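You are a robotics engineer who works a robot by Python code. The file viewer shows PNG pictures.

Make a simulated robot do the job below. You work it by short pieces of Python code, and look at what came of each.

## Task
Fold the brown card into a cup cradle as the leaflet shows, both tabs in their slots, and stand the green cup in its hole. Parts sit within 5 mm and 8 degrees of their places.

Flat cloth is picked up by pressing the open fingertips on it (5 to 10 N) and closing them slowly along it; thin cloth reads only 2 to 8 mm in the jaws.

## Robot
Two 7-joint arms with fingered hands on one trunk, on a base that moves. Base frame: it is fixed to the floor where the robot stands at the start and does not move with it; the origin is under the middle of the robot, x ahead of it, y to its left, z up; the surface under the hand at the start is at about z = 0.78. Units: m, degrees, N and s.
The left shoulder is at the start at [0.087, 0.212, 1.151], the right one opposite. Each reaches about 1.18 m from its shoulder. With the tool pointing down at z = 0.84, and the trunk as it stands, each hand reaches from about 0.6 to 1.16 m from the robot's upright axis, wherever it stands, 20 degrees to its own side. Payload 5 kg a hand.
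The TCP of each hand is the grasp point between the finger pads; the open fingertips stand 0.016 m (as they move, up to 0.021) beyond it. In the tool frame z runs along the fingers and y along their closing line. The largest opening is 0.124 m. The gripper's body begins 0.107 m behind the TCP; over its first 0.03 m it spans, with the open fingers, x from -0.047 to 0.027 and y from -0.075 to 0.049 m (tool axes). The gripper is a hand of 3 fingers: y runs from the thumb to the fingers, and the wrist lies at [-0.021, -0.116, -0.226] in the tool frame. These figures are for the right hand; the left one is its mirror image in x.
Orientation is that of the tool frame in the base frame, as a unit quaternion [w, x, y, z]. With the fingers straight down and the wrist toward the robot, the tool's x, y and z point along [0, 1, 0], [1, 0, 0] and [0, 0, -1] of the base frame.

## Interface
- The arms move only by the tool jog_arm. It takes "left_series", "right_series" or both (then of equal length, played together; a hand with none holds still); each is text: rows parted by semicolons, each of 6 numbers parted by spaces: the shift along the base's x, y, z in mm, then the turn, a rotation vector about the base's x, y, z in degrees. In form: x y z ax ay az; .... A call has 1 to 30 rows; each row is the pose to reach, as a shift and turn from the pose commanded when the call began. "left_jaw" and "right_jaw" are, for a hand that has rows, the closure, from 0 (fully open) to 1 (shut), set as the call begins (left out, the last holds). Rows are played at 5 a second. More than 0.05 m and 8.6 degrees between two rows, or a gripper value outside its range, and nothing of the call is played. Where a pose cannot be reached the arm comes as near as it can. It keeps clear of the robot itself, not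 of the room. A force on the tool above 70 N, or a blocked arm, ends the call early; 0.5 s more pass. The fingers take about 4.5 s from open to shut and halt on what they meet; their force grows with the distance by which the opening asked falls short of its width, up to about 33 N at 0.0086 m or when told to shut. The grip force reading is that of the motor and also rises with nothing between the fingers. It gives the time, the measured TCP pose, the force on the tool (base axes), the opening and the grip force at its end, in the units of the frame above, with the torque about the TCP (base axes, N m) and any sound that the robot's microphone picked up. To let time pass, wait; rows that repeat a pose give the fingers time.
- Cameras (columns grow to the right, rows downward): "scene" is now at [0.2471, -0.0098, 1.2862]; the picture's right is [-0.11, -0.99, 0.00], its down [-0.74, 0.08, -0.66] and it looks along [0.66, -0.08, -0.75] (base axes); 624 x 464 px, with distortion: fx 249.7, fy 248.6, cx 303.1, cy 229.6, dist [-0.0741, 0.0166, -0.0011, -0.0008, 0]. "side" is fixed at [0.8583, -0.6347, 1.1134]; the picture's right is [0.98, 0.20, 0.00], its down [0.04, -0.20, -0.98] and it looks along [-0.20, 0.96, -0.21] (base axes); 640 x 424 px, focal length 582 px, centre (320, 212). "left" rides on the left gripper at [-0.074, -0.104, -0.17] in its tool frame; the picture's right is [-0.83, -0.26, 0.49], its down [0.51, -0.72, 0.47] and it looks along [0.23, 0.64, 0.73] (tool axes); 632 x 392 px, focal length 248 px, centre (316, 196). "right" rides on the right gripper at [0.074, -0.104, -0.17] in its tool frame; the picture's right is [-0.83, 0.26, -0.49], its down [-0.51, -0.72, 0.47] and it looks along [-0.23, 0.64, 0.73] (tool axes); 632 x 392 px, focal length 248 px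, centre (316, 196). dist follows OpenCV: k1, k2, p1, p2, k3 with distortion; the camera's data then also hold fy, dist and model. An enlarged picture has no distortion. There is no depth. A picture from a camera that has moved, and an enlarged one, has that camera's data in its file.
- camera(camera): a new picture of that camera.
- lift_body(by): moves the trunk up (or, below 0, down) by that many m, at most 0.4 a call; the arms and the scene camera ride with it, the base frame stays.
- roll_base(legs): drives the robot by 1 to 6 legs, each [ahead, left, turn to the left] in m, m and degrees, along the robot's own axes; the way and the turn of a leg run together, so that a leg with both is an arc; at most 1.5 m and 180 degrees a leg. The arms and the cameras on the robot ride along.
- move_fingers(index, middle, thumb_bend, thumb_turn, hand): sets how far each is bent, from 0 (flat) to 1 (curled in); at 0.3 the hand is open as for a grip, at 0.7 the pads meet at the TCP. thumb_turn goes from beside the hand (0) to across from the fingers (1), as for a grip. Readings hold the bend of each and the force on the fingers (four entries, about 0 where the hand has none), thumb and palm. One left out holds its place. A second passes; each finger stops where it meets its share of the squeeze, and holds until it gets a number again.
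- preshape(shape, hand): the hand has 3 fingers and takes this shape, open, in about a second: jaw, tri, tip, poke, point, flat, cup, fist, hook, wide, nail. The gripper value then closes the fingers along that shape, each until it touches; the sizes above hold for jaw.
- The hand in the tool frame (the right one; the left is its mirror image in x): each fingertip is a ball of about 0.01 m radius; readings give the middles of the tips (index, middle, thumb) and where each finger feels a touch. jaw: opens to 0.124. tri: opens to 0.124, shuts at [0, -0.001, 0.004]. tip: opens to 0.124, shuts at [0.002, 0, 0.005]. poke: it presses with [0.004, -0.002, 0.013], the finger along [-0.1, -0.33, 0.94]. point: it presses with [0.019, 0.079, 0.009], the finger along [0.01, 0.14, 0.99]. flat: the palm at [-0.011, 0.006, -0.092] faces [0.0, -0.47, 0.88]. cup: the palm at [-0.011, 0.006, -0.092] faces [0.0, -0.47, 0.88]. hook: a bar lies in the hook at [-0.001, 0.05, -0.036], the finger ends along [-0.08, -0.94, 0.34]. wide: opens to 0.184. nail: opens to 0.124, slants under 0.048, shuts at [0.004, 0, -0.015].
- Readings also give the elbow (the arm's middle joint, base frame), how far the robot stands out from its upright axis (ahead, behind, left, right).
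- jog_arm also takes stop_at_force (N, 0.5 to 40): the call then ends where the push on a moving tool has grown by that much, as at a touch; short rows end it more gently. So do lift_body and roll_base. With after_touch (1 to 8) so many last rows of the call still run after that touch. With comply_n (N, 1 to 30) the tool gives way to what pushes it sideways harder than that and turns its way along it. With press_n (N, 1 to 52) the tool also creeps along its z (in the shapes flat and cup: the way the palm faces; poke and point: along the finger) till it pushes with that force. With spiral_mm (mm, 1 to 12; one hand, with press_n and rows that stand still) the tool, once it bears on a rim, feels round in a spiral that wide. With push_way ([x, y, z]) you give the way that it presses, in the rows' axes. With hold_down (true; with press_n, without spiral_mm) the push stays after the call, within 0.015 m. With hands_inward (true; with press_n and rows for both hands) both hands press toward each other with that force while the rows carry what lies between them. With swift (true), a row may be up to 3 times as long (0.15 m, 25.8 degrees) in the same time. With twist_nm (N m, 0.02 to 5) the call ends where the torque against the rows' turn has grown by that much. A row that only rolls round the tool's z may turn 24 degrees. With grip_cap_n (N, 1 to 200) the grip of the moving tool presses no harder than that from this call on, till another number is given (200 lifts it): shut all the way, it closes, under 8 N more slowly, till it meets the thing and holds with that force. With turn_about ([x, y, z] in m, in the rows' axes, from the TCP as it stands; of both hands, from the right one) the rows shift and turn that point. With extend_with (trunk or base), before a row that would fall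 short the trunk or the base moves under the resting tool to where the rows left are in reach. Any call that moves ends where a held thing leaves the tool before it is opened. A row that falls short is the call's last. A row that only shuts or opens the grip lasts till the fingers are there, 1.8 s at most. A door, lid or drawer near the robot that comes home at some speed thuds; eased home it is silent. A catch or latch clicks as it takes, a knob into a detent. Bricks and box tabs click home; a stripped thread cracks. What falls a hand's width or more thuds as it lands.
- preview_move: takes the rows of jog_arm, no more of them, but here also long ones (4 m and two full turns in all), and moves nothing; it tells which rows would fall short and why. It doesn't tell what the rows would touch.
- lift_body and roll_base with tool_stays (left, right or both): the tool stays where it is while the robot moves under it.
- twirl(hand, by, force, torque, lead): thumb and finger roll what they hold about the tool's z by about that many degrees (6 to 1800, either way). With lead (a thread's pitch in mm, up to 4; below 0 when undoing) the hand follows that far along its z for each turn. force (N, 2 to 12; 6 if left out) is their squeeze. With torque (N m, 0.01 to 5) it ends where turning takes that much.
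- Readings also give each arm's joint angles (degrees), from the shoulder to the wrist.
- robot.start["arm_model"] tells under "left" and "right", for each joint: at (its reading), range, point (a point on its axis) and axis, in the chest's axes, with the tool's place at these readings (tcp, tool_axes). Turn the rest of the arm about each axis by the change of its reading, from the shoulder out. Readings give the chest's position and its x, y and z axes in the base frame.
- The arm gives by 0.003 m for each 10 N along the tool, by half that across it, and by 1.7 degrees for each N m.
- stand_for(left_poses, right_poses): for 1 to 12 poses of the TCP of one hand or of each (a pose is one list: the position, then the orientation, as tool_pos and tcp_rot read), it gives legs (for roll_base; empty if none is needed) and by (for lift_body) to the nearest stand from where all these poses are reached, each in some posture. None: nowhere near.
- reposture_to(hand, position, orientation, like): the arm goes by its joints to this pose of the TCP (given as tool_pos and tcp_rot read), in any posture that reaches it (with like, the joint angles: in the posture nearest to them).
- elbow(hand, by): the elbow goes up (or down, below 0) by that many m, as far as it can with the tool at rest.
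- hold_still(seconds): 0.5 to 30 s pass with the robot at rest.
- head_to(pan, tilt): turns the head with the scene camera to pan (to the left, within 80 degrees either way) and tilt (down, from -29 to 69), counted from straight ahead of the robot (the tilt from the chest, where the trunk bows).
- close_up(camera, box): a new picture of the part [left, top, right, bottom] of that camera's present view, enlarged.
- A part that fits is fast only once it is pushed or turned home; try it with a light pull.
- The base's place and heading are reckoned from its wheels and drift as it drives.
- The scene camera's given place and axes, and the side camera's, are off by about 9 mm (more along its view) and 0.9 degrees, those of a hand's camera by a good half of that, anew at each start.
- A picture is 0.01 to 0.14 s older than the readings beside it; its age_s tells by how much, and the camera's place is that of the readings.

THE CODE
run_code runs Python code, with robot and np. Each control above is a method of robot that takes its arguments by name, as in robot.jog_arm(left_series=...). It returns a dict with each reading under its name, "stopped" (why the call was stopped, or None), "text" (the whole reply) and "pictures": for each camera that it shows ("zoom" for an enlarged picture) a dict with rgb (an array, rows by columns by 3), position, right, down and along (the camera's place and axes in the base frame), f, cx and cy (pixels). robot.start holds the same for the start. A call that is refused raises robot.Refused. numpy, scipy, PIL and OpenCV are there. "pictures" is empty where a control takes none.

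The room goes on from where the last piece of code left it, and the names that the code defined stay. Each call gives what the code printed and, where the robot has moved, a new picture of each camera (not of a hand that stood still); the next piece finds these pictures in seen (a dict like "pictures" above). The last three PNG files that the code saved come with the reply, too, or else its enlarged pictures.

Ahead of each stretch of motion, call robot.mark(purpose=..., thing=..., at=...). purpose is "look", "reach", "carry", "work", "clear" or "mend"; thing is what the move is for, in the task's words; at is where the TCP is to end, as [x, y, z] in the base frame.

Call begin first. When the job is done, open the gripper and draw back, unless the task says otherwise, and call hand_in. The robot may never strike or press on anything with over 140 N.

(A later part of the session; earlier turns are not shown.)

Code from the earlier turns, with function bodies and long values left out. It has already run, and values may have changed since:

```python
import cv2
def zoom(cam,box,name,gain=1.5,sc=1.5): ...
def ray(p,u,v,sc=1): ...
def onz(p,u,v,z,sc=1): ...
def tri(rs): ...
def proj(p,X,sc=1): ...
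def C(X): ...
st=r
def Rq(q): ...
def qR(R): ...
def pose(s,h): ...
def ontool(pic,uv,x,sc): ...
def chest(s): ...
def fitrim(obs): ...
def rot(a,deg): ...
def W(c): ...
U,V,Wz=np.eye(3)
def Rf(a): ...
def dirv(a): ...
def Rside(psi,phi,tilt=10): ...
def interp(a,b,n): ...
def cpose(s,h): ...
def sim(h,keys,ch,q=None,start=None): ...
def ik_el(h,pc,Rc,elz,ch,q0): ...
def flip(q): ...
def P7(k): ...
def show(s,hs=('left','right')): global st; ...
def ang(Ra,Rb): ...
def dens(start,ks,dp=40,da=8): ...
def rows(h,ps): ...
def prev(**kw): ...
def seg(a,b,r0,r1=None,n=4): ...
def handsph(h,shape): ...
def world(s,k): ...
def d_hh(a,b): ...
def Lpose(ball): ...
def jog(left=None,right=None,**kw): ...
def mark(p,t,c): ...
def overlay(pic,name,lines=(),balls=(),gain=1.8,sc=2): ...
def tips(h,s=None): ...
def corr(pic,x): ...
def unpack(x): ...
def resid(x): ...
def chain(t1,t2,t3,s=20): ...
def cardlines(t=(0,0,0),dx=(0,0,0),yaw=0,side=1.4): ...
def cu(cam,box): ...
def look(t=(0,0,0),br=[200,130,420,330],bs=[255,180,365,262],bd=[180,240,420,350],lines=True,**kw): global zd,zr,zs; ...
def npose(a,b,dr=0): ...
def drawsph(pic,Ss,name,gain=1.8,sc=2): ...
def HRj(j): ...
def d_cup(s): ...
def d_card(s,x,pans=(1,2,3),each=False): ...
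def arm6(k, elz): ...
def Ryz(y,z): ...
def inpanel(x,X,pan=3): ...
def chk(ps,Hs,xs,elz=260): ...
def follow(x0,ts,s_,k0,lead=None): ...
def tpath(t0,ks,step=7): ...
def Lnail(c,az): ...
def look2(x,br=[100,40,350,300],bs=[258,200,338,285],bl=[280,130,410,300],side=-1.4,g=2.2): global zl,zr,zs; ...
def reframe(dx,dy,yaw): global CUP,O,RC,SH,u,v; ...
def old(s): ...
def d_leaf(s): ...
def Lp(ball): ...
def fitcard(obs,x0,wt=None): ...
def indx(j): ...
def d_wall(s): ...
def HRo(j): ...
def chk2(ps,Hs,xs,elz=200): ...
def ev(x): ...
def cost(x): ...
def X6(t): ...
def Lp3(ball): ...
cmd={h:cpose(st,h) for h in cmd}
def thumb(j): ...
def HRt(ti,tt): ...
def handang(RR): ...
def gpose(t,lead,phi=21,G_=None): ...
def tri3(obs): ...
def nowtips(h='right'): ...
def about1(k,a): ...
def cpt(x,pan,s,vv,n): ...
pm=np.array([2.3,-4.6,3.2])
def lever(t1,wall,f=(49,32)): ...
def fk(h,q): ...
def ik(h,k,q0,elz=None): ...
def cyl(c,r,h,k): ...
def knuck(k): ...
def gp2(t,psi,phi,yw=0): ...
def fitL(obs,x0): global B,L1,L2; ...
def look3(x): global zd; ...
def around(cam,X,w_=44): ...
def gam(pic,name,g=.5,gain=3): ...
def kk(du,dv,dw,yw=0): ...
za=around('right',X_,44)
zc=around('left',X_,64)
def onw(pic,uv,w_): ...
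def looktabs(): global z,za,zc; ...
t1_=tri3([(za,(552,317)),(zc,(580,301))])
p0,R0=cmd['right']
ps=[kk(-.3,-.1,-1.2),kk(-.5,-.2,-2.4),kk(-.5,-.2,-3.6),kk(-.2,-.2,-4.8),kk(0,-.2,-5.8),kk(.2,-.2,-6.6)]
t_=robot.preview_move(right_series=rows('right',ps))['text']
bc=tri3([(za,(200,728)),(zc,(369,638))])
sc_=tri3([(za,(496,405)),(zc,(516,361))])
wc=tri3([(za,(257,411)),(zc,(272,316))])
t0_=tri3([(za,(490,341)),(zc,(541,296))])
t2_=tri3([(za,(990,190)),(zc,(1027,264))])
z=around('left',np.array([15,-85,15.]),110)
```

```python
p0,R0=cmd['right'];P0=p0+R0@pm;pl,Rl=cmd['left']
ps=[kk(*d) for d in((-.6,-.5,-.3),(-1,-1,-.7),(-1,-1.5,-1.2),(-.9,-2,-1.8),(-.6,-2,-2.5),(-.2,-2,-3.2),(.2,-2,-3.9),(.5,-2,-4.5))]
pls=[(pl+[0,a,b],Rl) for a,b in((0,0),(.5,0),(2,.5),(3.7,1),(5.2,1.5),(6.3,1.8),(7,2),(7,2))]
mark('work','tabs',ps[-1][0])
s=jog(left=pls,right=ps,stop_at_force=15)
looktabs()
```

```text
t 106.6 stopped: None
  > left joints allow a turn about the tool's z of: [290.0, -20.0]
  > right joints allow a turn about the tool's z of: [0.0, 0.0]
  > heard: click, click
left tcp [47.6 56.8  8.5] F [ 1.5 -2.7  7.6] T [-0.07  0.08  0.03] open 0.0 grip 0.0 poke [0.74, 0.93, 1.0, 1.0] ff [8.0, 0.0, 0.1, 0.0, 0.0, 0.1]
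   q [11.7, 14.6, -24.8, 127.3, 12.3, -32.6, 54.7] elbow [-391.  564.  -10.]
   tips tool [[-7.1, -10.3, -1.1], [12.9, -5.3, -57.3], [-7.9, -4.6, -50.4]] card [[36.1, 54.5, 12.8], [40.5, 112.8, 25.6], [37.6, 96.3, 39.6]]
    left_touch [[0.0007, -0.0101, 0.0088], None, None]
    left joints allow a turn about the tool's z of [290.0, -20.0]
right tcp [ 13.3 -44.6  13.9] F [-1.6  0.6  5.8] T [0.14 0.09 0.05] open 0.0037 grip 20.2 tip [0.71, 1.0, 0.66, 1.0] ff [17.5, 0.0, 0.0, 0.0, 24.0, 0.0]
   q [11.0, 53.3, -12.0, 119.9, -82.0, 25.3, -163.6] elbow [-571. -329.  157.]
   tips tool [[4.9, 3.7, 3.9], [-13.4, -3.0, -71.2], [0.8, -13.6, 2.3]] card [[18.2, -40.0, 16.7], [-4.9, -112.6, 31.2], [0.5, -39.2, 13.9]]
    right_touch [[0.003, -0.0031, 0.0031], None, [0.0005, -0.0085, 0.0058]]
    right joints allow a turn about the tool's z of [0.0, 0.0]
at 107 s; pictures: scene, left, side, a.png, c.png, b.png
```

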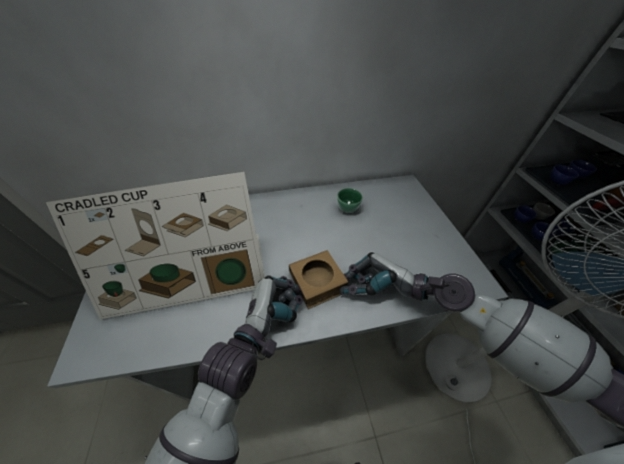

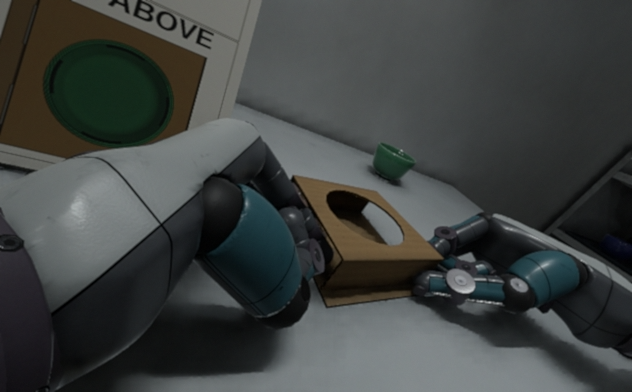

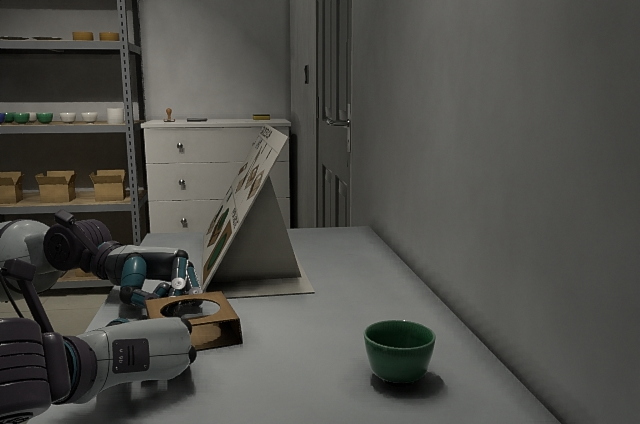

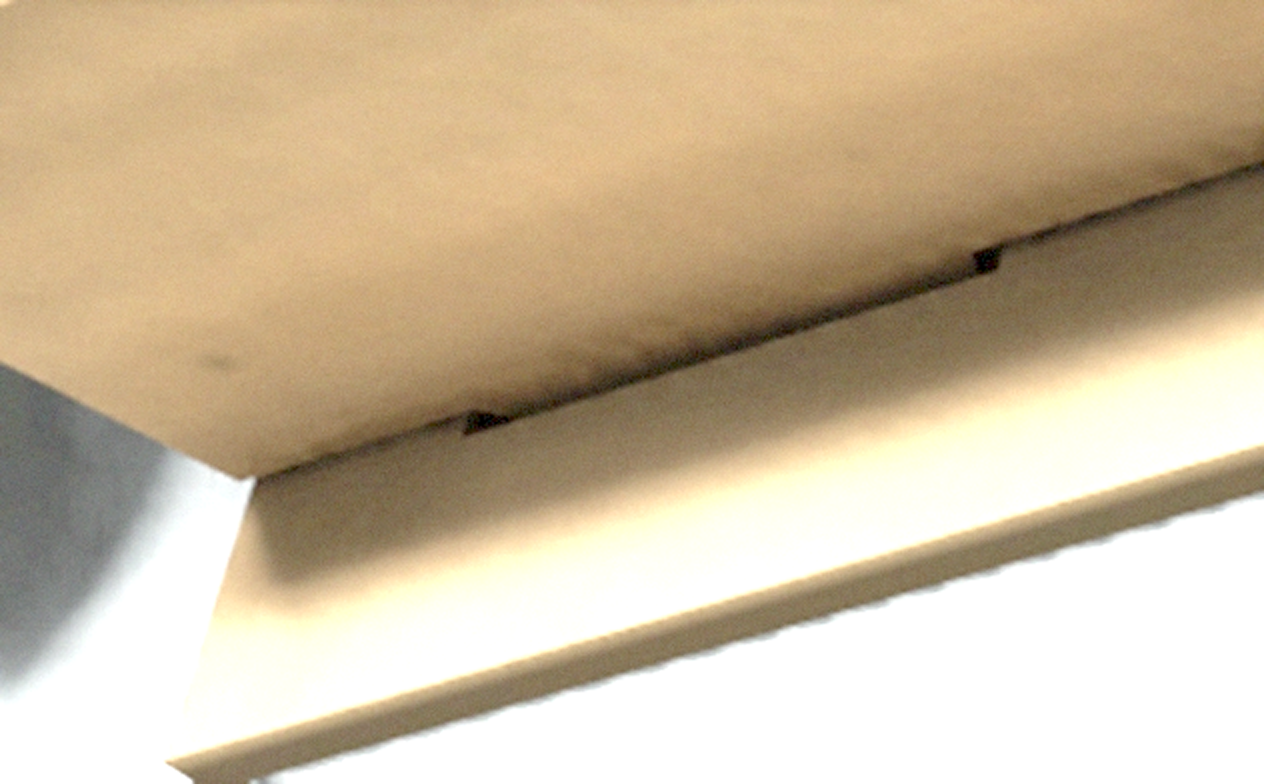

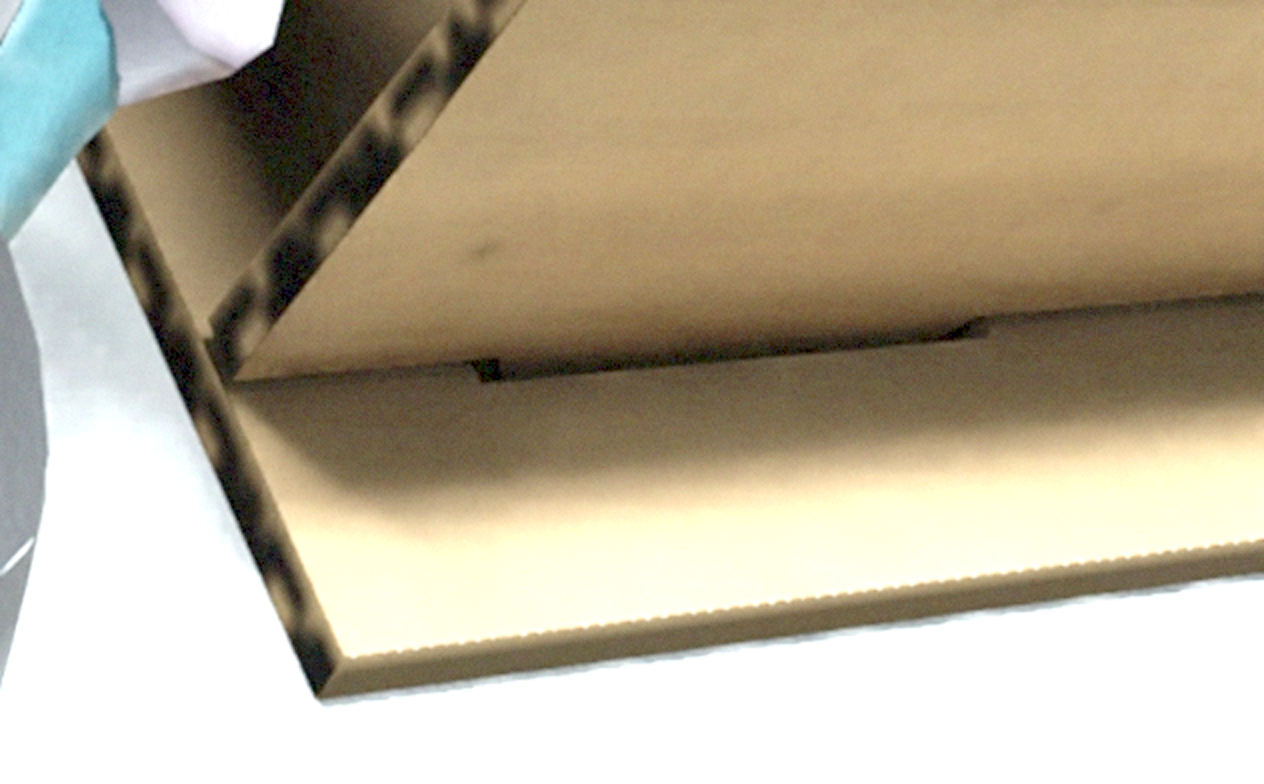

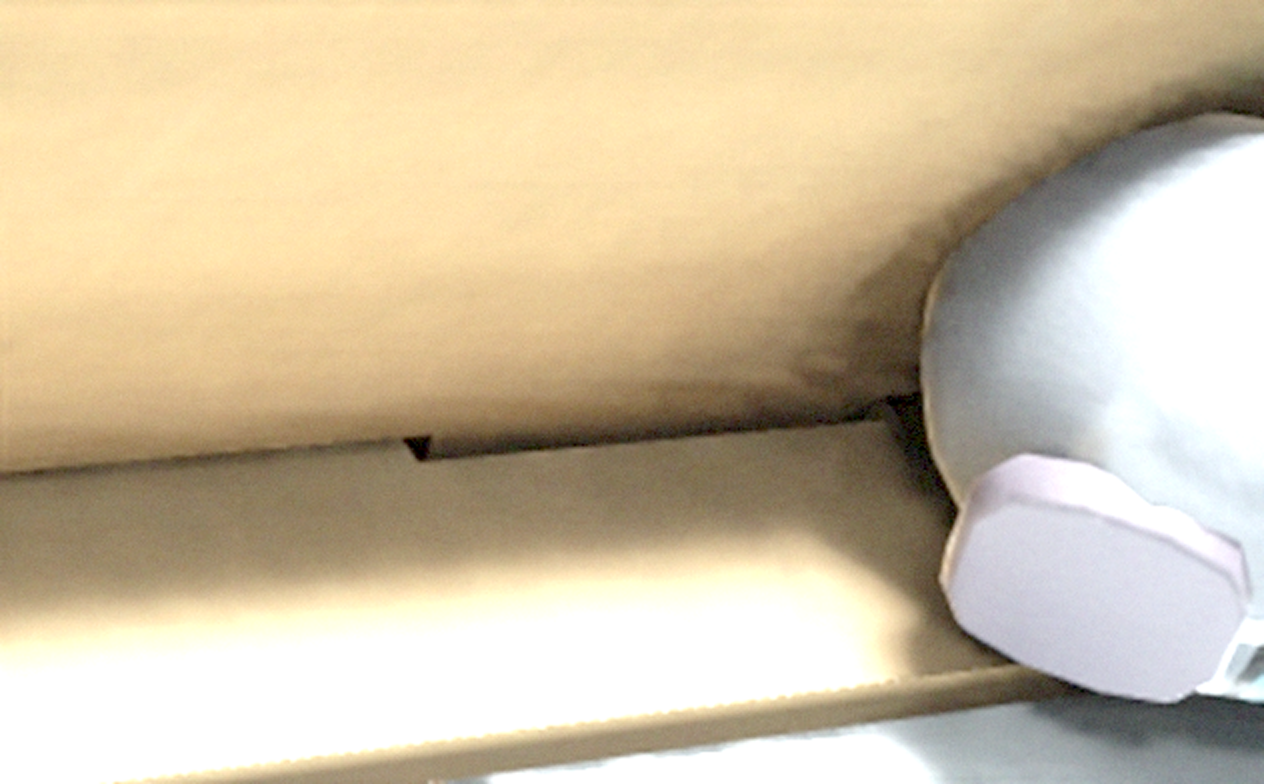

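```python
look3(np.r_[0,6,0,92,88,94])
```

```text
at 107 s; pictures: b.png, c.png, a.png
```

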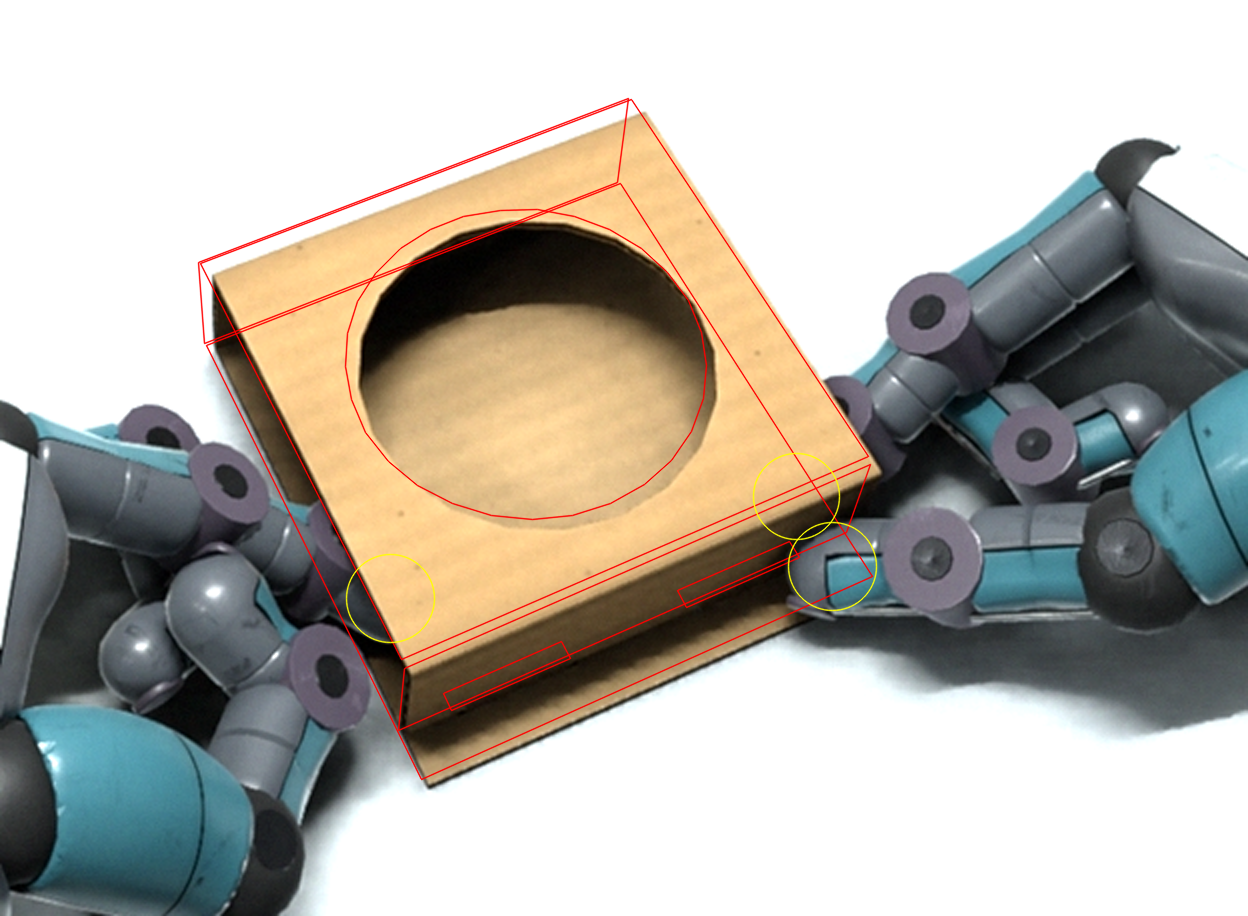

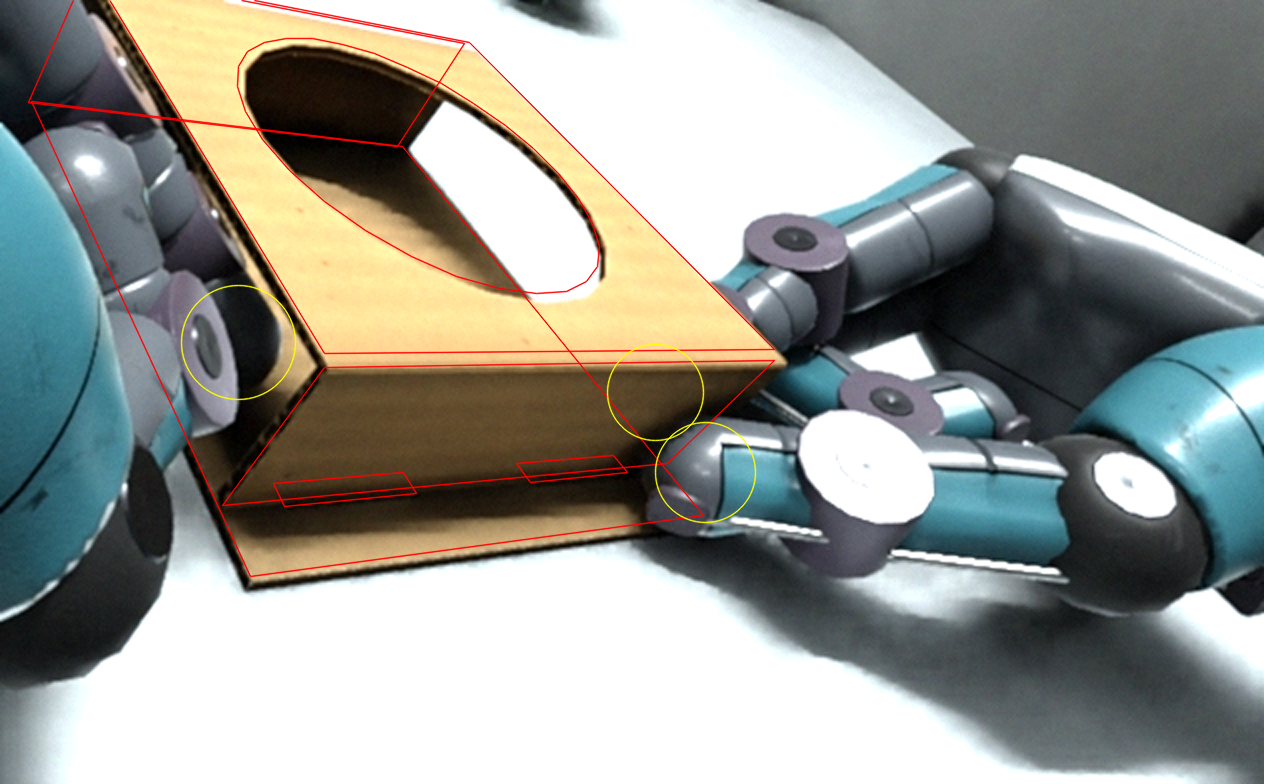

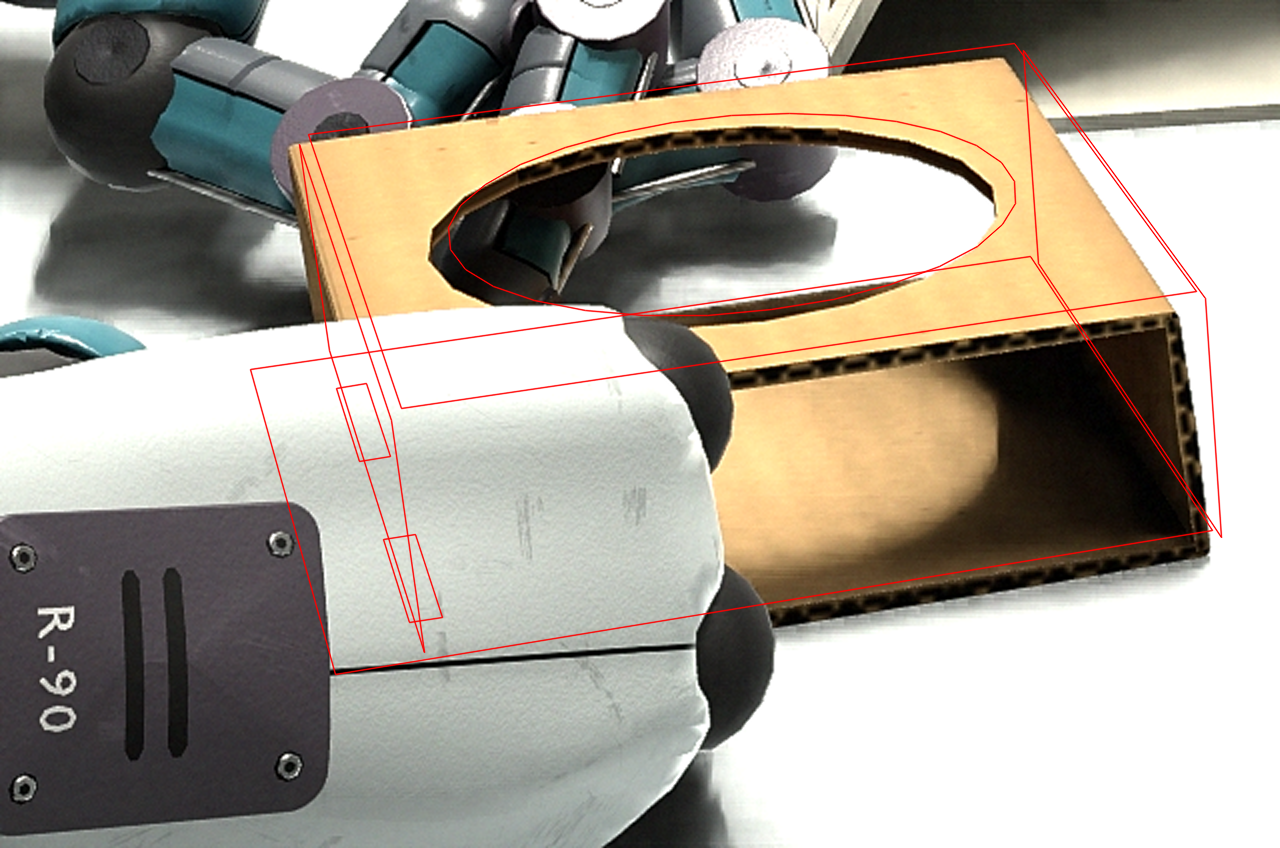

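```python
p0,R0=cmd['right'];P0=p0+R0@pm
def kr(du,dv,dw,a):
    R_=cv2.Rodrigues(-V*np.radians(a))[0]@R0;return (P0+[du,dv,dw]-R_@pm,R_)
ps=[kr(.2,.3,2,-1),kr(.6,.5,4,-3),kr(1,.8,5.5,-5),kr(1.3,1,6.3,-7)]
mark('work','tabs',ps[-1][0])
s=jog(right=ps)
look3(np.r_[-1,4,0,90,90,90])
zc=around('left',np.array([12,5,8.]),130);gam(zc,'b.png',.6,4)
```

```text
t 107.6 stopped: None
  > right joints allow a turn about the tool's z of: [360.0, 0.0]
left tcp [48.5 54.9  8.2] F [ 1.7 -1.6  8.3] T [-0.04  0.07  0.01] open 0.0 grip 0.1 poke [0.74, 0.93, 1.0, 1.0] ff [8.4, 0.1, 0.1, 0.1, 0.1, 0.0]
   q [11.7, 14.7, -24.8, 127.3, 12.3, -32.7, 54.7] elbow [-391.  564.  -10.]
   tips tool [[-7.1, -10.3, -1.1], [12.9, -5.3, -57.3], [-7.9, -4.6, -50.4]] card [[36.9, 52.6, 12.5], [41.4, 110.9, 25.2], [38.5, 94.4, 39.3]]
    left_touch [[0.0012, -0.0098, 0.0083], None, None]
right tcp [ 16.6 -46.5  17.6] F [-1.   0.9 -0.3] T [0.05 0.   0.07] open 0.004 grip 19.9 tip [0.71, 1.0, 0.66, 1.0] ff [15.8, 0.1, 0.0, 0.0, 17.3, 0.0]
   q [14.8, 58.1, -15.9, 121.4, -90.8, 26.5, -147.1] elbow [-553. -357.  187.]
   tips tool [[4.9, 3.7, 3.9], [-13.4, -3.0, -71.2], [-0.1, -13.4, 2.4]] card [[21.8, -41.9, 19.7], [0.6, -114.4, 37.4], [4.0, -41.4, 18.2]]
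    right_touch [[0.0031, -0.0024, 0.0032], None, [0.0019, -0.0057, 0.0028]]
    right joints allow a turn about the tool's z of [360.0, 0.0]
at 108 s; pictures: scene, right, side, c.png, a.png, b.png
```

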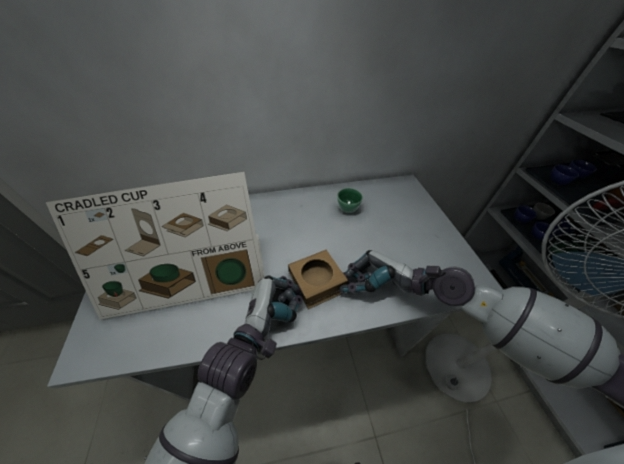

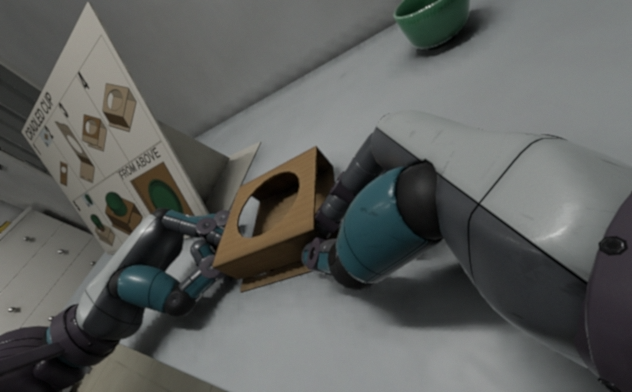

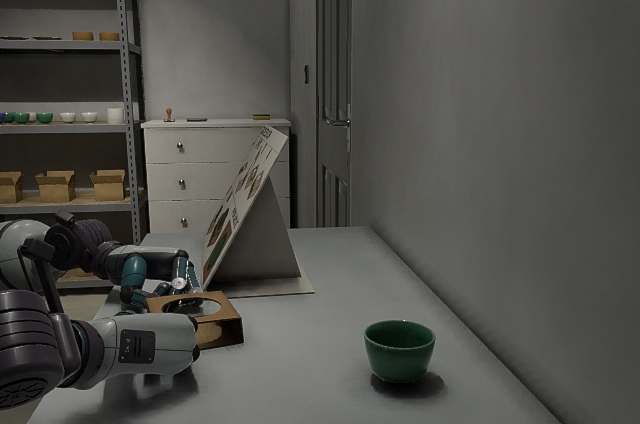

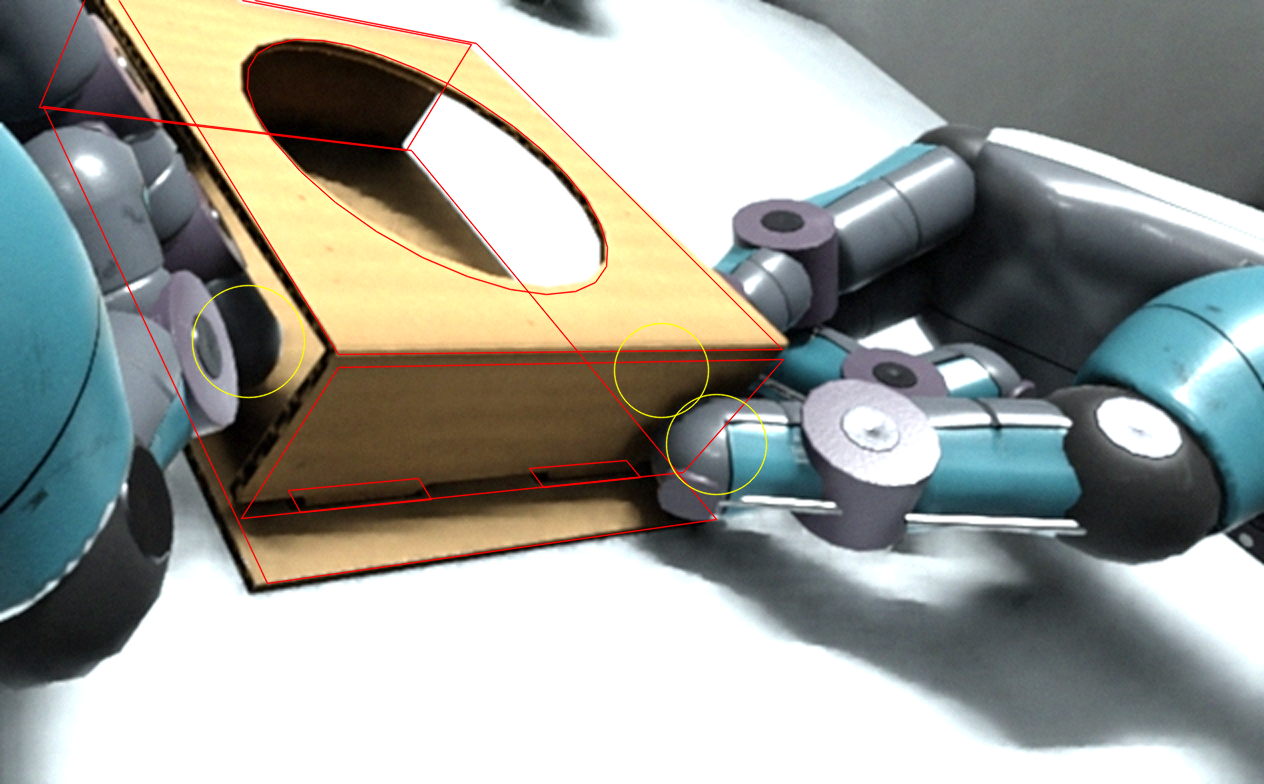

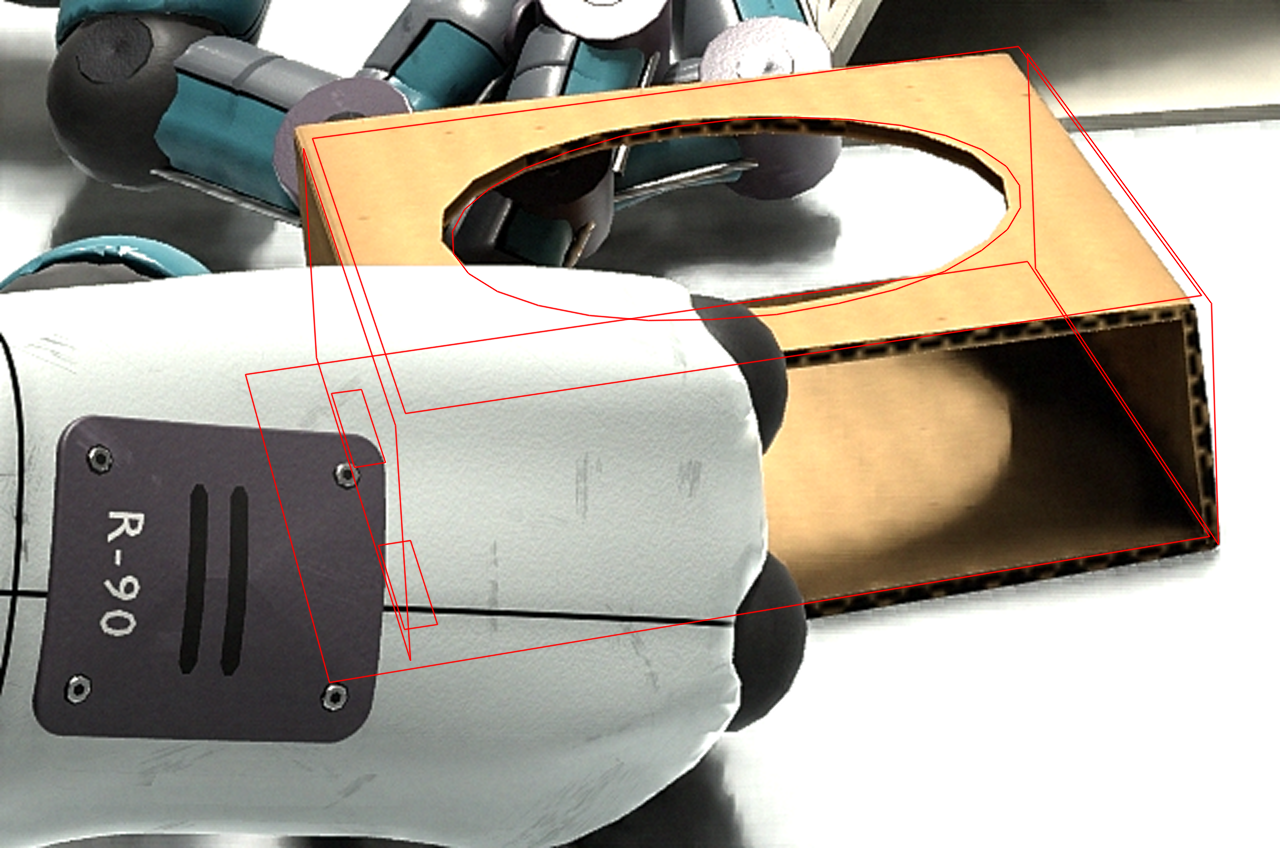

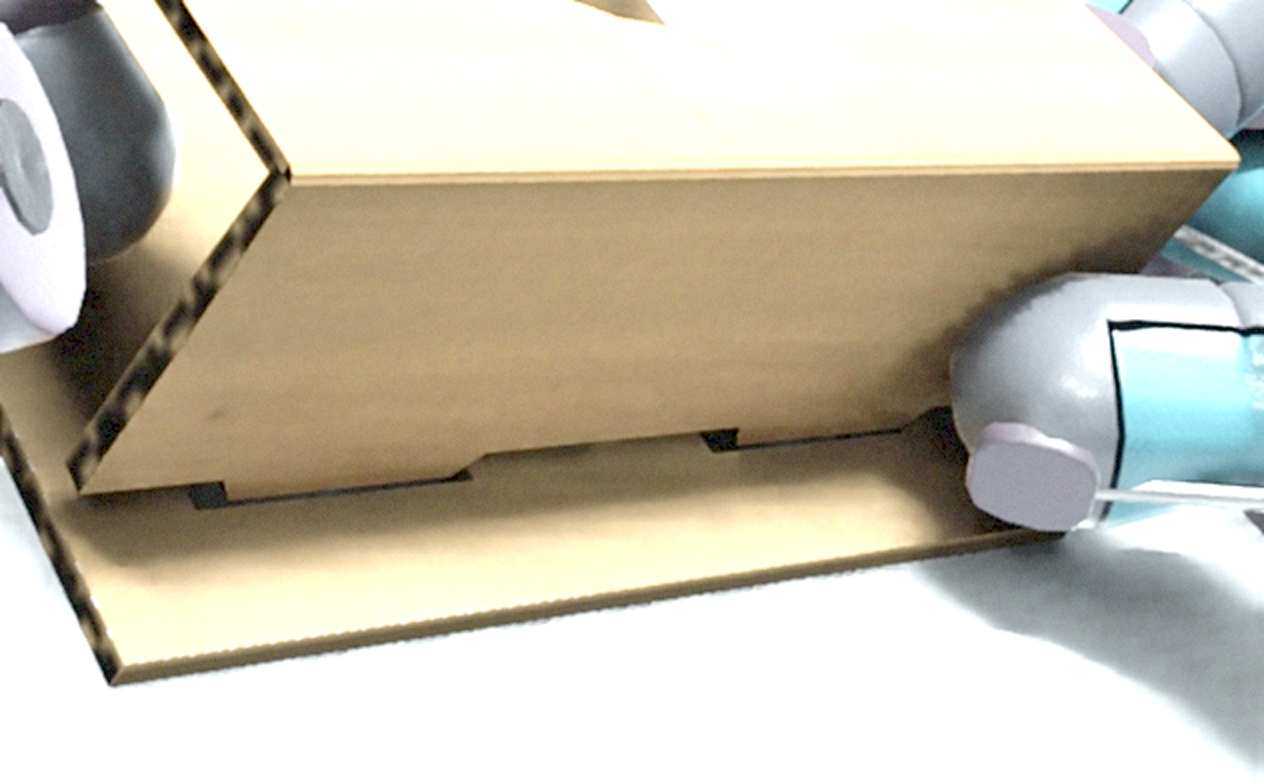

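```python
X_=np.array([8,48,0.])
za=around('right',X_,52);gam(za,'a.png',.6,4)
zc=around('left',X_,72);gam(zc,'c.png',.6,4.5)
z=around('left',np.array([38,60,20.]),100);gam(z,'b.png',.6,3.5)
```

```text
at 108 s; pictures: a.png, c.png, b.png
```

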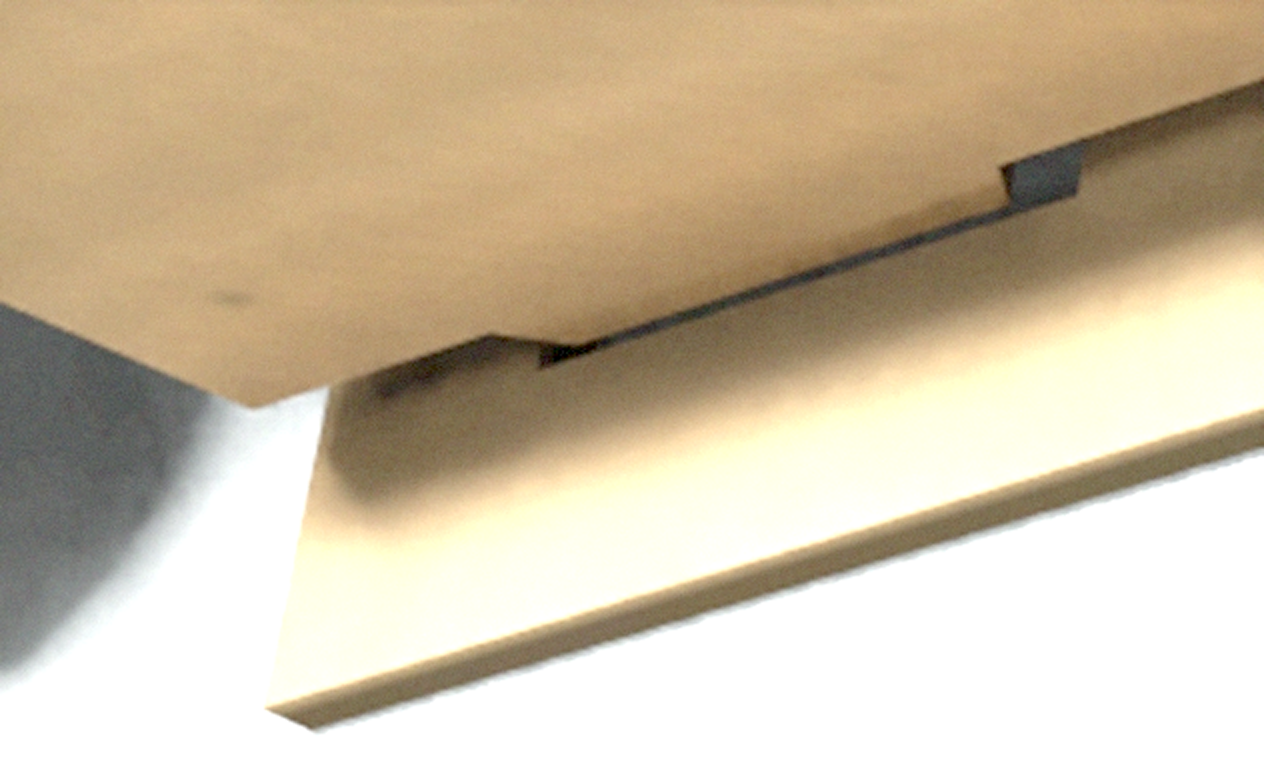

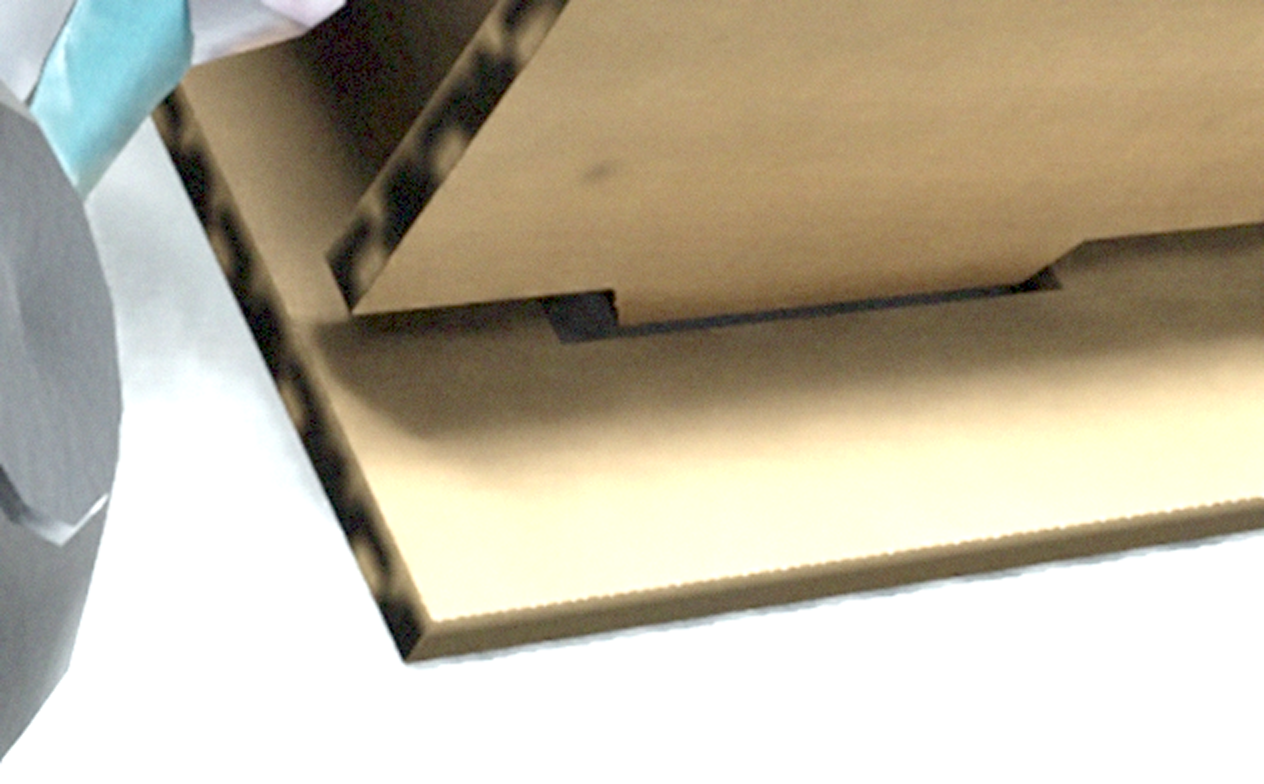

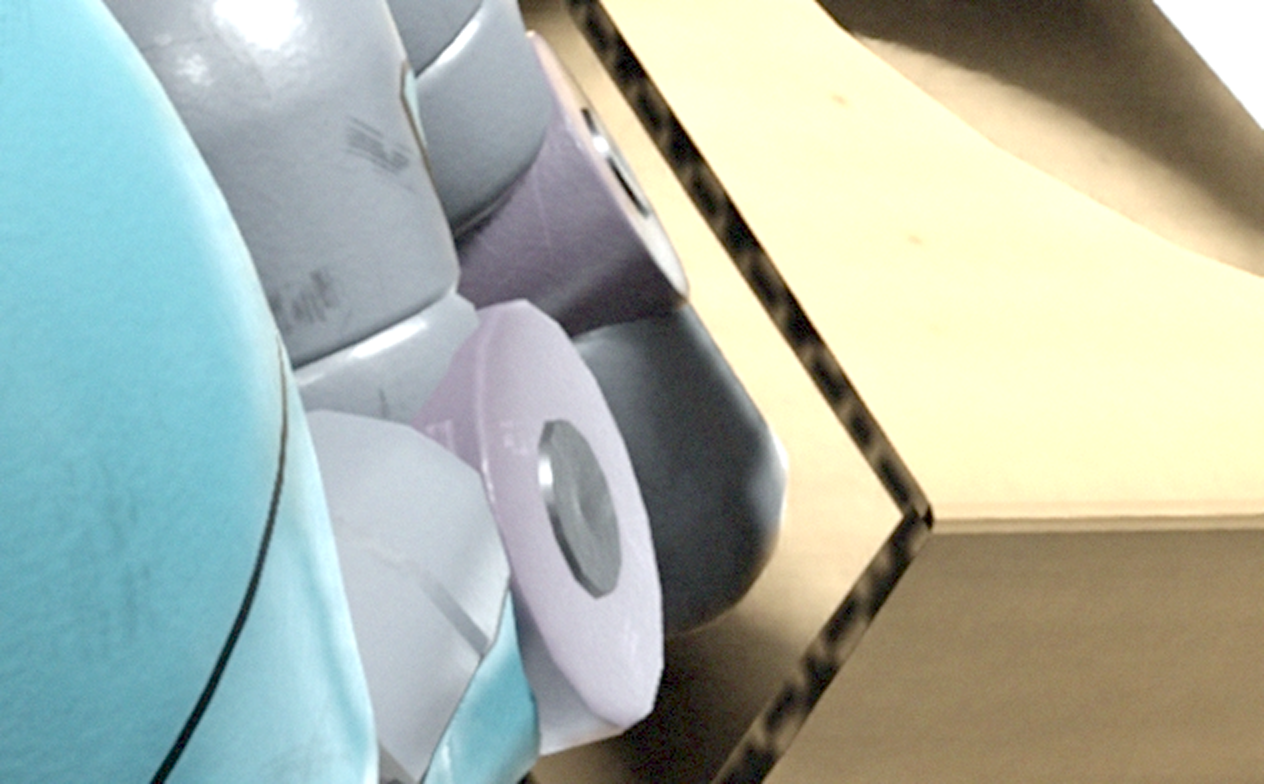

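```python
bc=tri3([(za,(265,708)),(zc,(431,623))]);sc_=tri3([(za,(538,367)),(zc,(563,344))]);wc=tri3([(za,(252,409)),(zc,(354,316))]);t1_=tri3([(za,(585,346)),(zc,(619,326))]);t2_=tri3([(za,(1011,204)),(zc,(1022,282))])
print('base corner',bc.round(1))
for n_,x in(('slot corner',sc_),('wall corner',wc),('tab tip',t1_),('tab tip2',t2_)): print(n_,(x-bc).round(2))
print(st['text'])
```

```text
res [array([1., 7.]), array([-1., -8.])]
res [array([2., 8.]), array([-1., -8.])]
res [array([ 2., 10.]), array([ -1., -11.])]
res [array([1., 5.]), array([-1., -5.])]
res [array([2., 6.]), array([-1., -5.])]
base corner [-2.1 65.5  2.4]
slot corner [ 11.81 -13.09  -0.01]
wall corner [11.55  0.02  3.9 ]
tab tip [ 12.01 -16.11   0.34]
tab tip2 [ 12.22 -40.08   0.36]
clock: 107.6
left_tool_pos: [0.4742, 0.108, 0.7902]
left_tcp_rot: [0.472, 0.465, 0.732, -0.157]
left_force: [2.3, -0.4, 8.3]
left_ft_torque: [-0.07, 0.04, 0.01]
left_opening: 0.0
left_grip_force: 0.1
left_shape: poke
left_bend: [0.74, 0.93, 1.0, 1.0]
left_finger forces: [8.4, 0.1, 0.1, 0.1, 0.1, 0.0]
left_fingertips: [[-0.0071, -0.0103, -0.0011], [0.0129, -0.0053, -0.0573], [-0.0079, -0.0046, -0.0504]]
left_touch: [[0.0012, -0.0098, 0.0083], -, -]
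left_joint angles: [11.7, 14.7, -24.8, 127.3, 12.3, -32.7, 54.7]
left_elbow: [-0.1745, 0.2841, 0.7725]
right_tool_pos: [0.5045, 0.0061, 0.7996]
right_tcp_rot: [-0.466, 0.509, 0.679, 0.251]
right_force: [-1.3, 0.2, -0.3]
right_ft_torque: [0.04, 0.03, 0.07]
right_opening: 0.004
right_grip_force: 19.9
right_shape: tip
right_bend: [0.71, 1.0, 0.66, 1.0]
right_finger forces: [15.8, 0.1, 0.0, 0.0, 17.3, 0.0]
right_fingertips: [[0.0049, 0.0037, 0.0039], [-0.0134, -0.003, -0.0712], [-0.0001, -0.0134, 0.0024]]
right_touch: [[0.0031, -0.0024, 0.0032], -, [0.0019, -0.0057, 0.0028]]
right_joint angles: [14.8, 58.1, -15.9, 121.4, -90.8, 26.5, -147.1]
right_elbow: [0.2061, -0.5698, 0.9687]
right joints allow a turn about the tool's z of: [360.0, 0.0]
trunk travel left (down, up): [-0.424, 0.139]
robot x, y, heading: [-0.0445, -0.0084, 19.9]
stands out: [0.583, 0.262, 0.4, 0.71]
chest position: [0.0081, 0.011, 1.2385]
chest axes: [[0.8316, 0.2987, -0.4683], [-0.338, 0.9411, 0.0], [0.4407, 0.1583, 0.8836]]
head pan, tilt: [-10.1, 48.0]
at 108 s; pictures: none, as the robot has not moved
```

```python
p0,R0=cmd['right'];P0=p0+R0@pm;print(handang(R0))
def kq(du,dv,dw,a,ph=0):
    R_=cv2.Rodrigues(-V*np.radians(a))[0]@R0@cv2.Rodrigues(np.radians([0,-ph,0]))[0];return (P0+[du,dv,dw]-R_@pm,R_)
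ps=[kq(0,1,.5,.5,.4),kq(0,2,2,1.5,1),kq(0,2.5,4,2.5,1.6),kq(0,2.8,5.5,3,2)];print(handang(ps[-1][1]))
mark('mend','brown card',cmd['left'][0])
s=jog(left=[cmd['left']]*2,press_n=13,push_way=[0,0,-1],hold_down=True)
mark('mend','tabs',ps[-1][0])
s=jog(right=ps)
X_=np.array([8,48,2.])
za=around('right',X_,56);gam(za,'a.png',.6,4)
zc=around('left',X_,76);gam(zc,'c.png',.6,4.5)
zd=cu('side',[115,285,250,375]);overlay(zd,'b.png',cardlines((90,90,90),(-1,4,0),0,-1.4),[],2.5)
```

```text
(np.float64(262.1), np.float64(24.3), np.float64(-12.7))
(np.float64(265.1), np.float64(26.3), np.float64(-12.7))
t 108.2 stopped: None
  > left joints allow a turn about the tool's z of: [290.0, -20.0]
left tcp [48.6 55.   8.1] F [ 1.9 -0.7 11.9] T [-0.09  0.11  0.02] open 0.0 grip 0.1 poke [0.75, 0.93, 1.0, 1.0] ff [12.6, 0.0, 0.0, 0.1, 0.0, 0.0]
   q [11.7, 14.7, -24.8, 127.2, 12.4, -32.4, 54.7] elbow [-390.  566.   -6.]
   tips tool [[-7.1, -10.3, -1.1], [12.9, -5.3, -57.3], [-7.9, -4.6, -50.4]] card [[37.1, 52.7, 12.5], [41.5, 111.1, 24.8], [38.7, 94.6, 39.0]]
    left_mean force [1.68, -0.51, 10.83]
    left_still pressing with 13
    left_touch [[-0.0002, -0.0099, 0.0094], None, None]
    left joints allow a turn about the tool's z of [290.0, -20.0]
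right tcp [ 14.7 -44.8  16.4] F [-0.5 -0.4  0. ] T [ 0.05  0.02 -0.01] open 0.004 grip 19.8 tip [0.71, 1.0, 0.66, 1.0] ff [16.3, 0.0, 0.1, 0.0, 17.1, 0.0]
   q [14.8, 58.1, -15.9, 121.5, -91.0, 26.5, -146.9] elbow [-552. -356.  185.]
   tips tool [[4.9, 3.7, 3.9], [-13.4, -3.0, -71.2], [-0.1, -13.4, 2.4]] card [[19.9, -40.2, 18.5], [-1.2, -112.8, 36.2], [2.1, -39.8, 17.0]]
    right_mean force [-0.4, -0.86, -0.01]
    right_touch [[0.004, -0.003, 0.0031], None, [0.0018, -0.0054, 0.004]]
t 109.3 stopped: None
  > right joints allow a turn about the tool's z of: [0.0, 0.0]
left tcp [49.  56.4  7.9] F [ 1.3  0.5 12.6] T [-0.08  0.1   0.02] open 0.0 grip 0.1 poke [0.75, 0.93, 1.0, 1.0] ff [13.1, 0.1, 0.1, 0.1, 0.0, 0.0]
   q [11.7, 14.8, -24.7, 127.3, 12.5, -32.5, 54.7] elbow [-391.  564.  -10.]
   tips tool [[-7.1, -10.3, -1.1], [12.9, -5.3, -57.3], [-7.9, -4.6, -50.4]] card [[37.5, 54.1, 12.2], [41.8, 112.4, 24.9], [39.0, 95.8, 39.0]]
    left_still pressing with 13
    left_touch [[0.0007, -0.0117, 0.0084], None, None]
right tcp [ 14.8 -44.1  23.2] F [-0.7 -3.7  0.7] T [0.1  0.06 0.08] open 0.0038 grip 20.0 tip [0.71, 1.0, 0.66, 1.0] ff [17.2, 0.1, 0.0, 0.0, 18.2, 0.0]
   q [14.2, 58.5, -15.5, 122.8, -93.8, 24.9, -146.9] elbow [-556. -359.  190.]
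   tips tool [[3.7, 2.8, 4.3], [-13.4, -3.0, -71.2], [-0.1, -13.4, 2.4]] card [[18.9, -39.3, 24.2], [-1.7, -111.3, 44.8], [2.2, -39.1, 23.1]]
    right_touch [[0.0031, -0.0028, 0.0034], None, [0.0018, -0.0053, 0.0048]]
    right joints allow a turn about the tool's z of [0.0, 0.0]
at 109 s; pictures: scene, right, side, a.png, c.png, b.png
```

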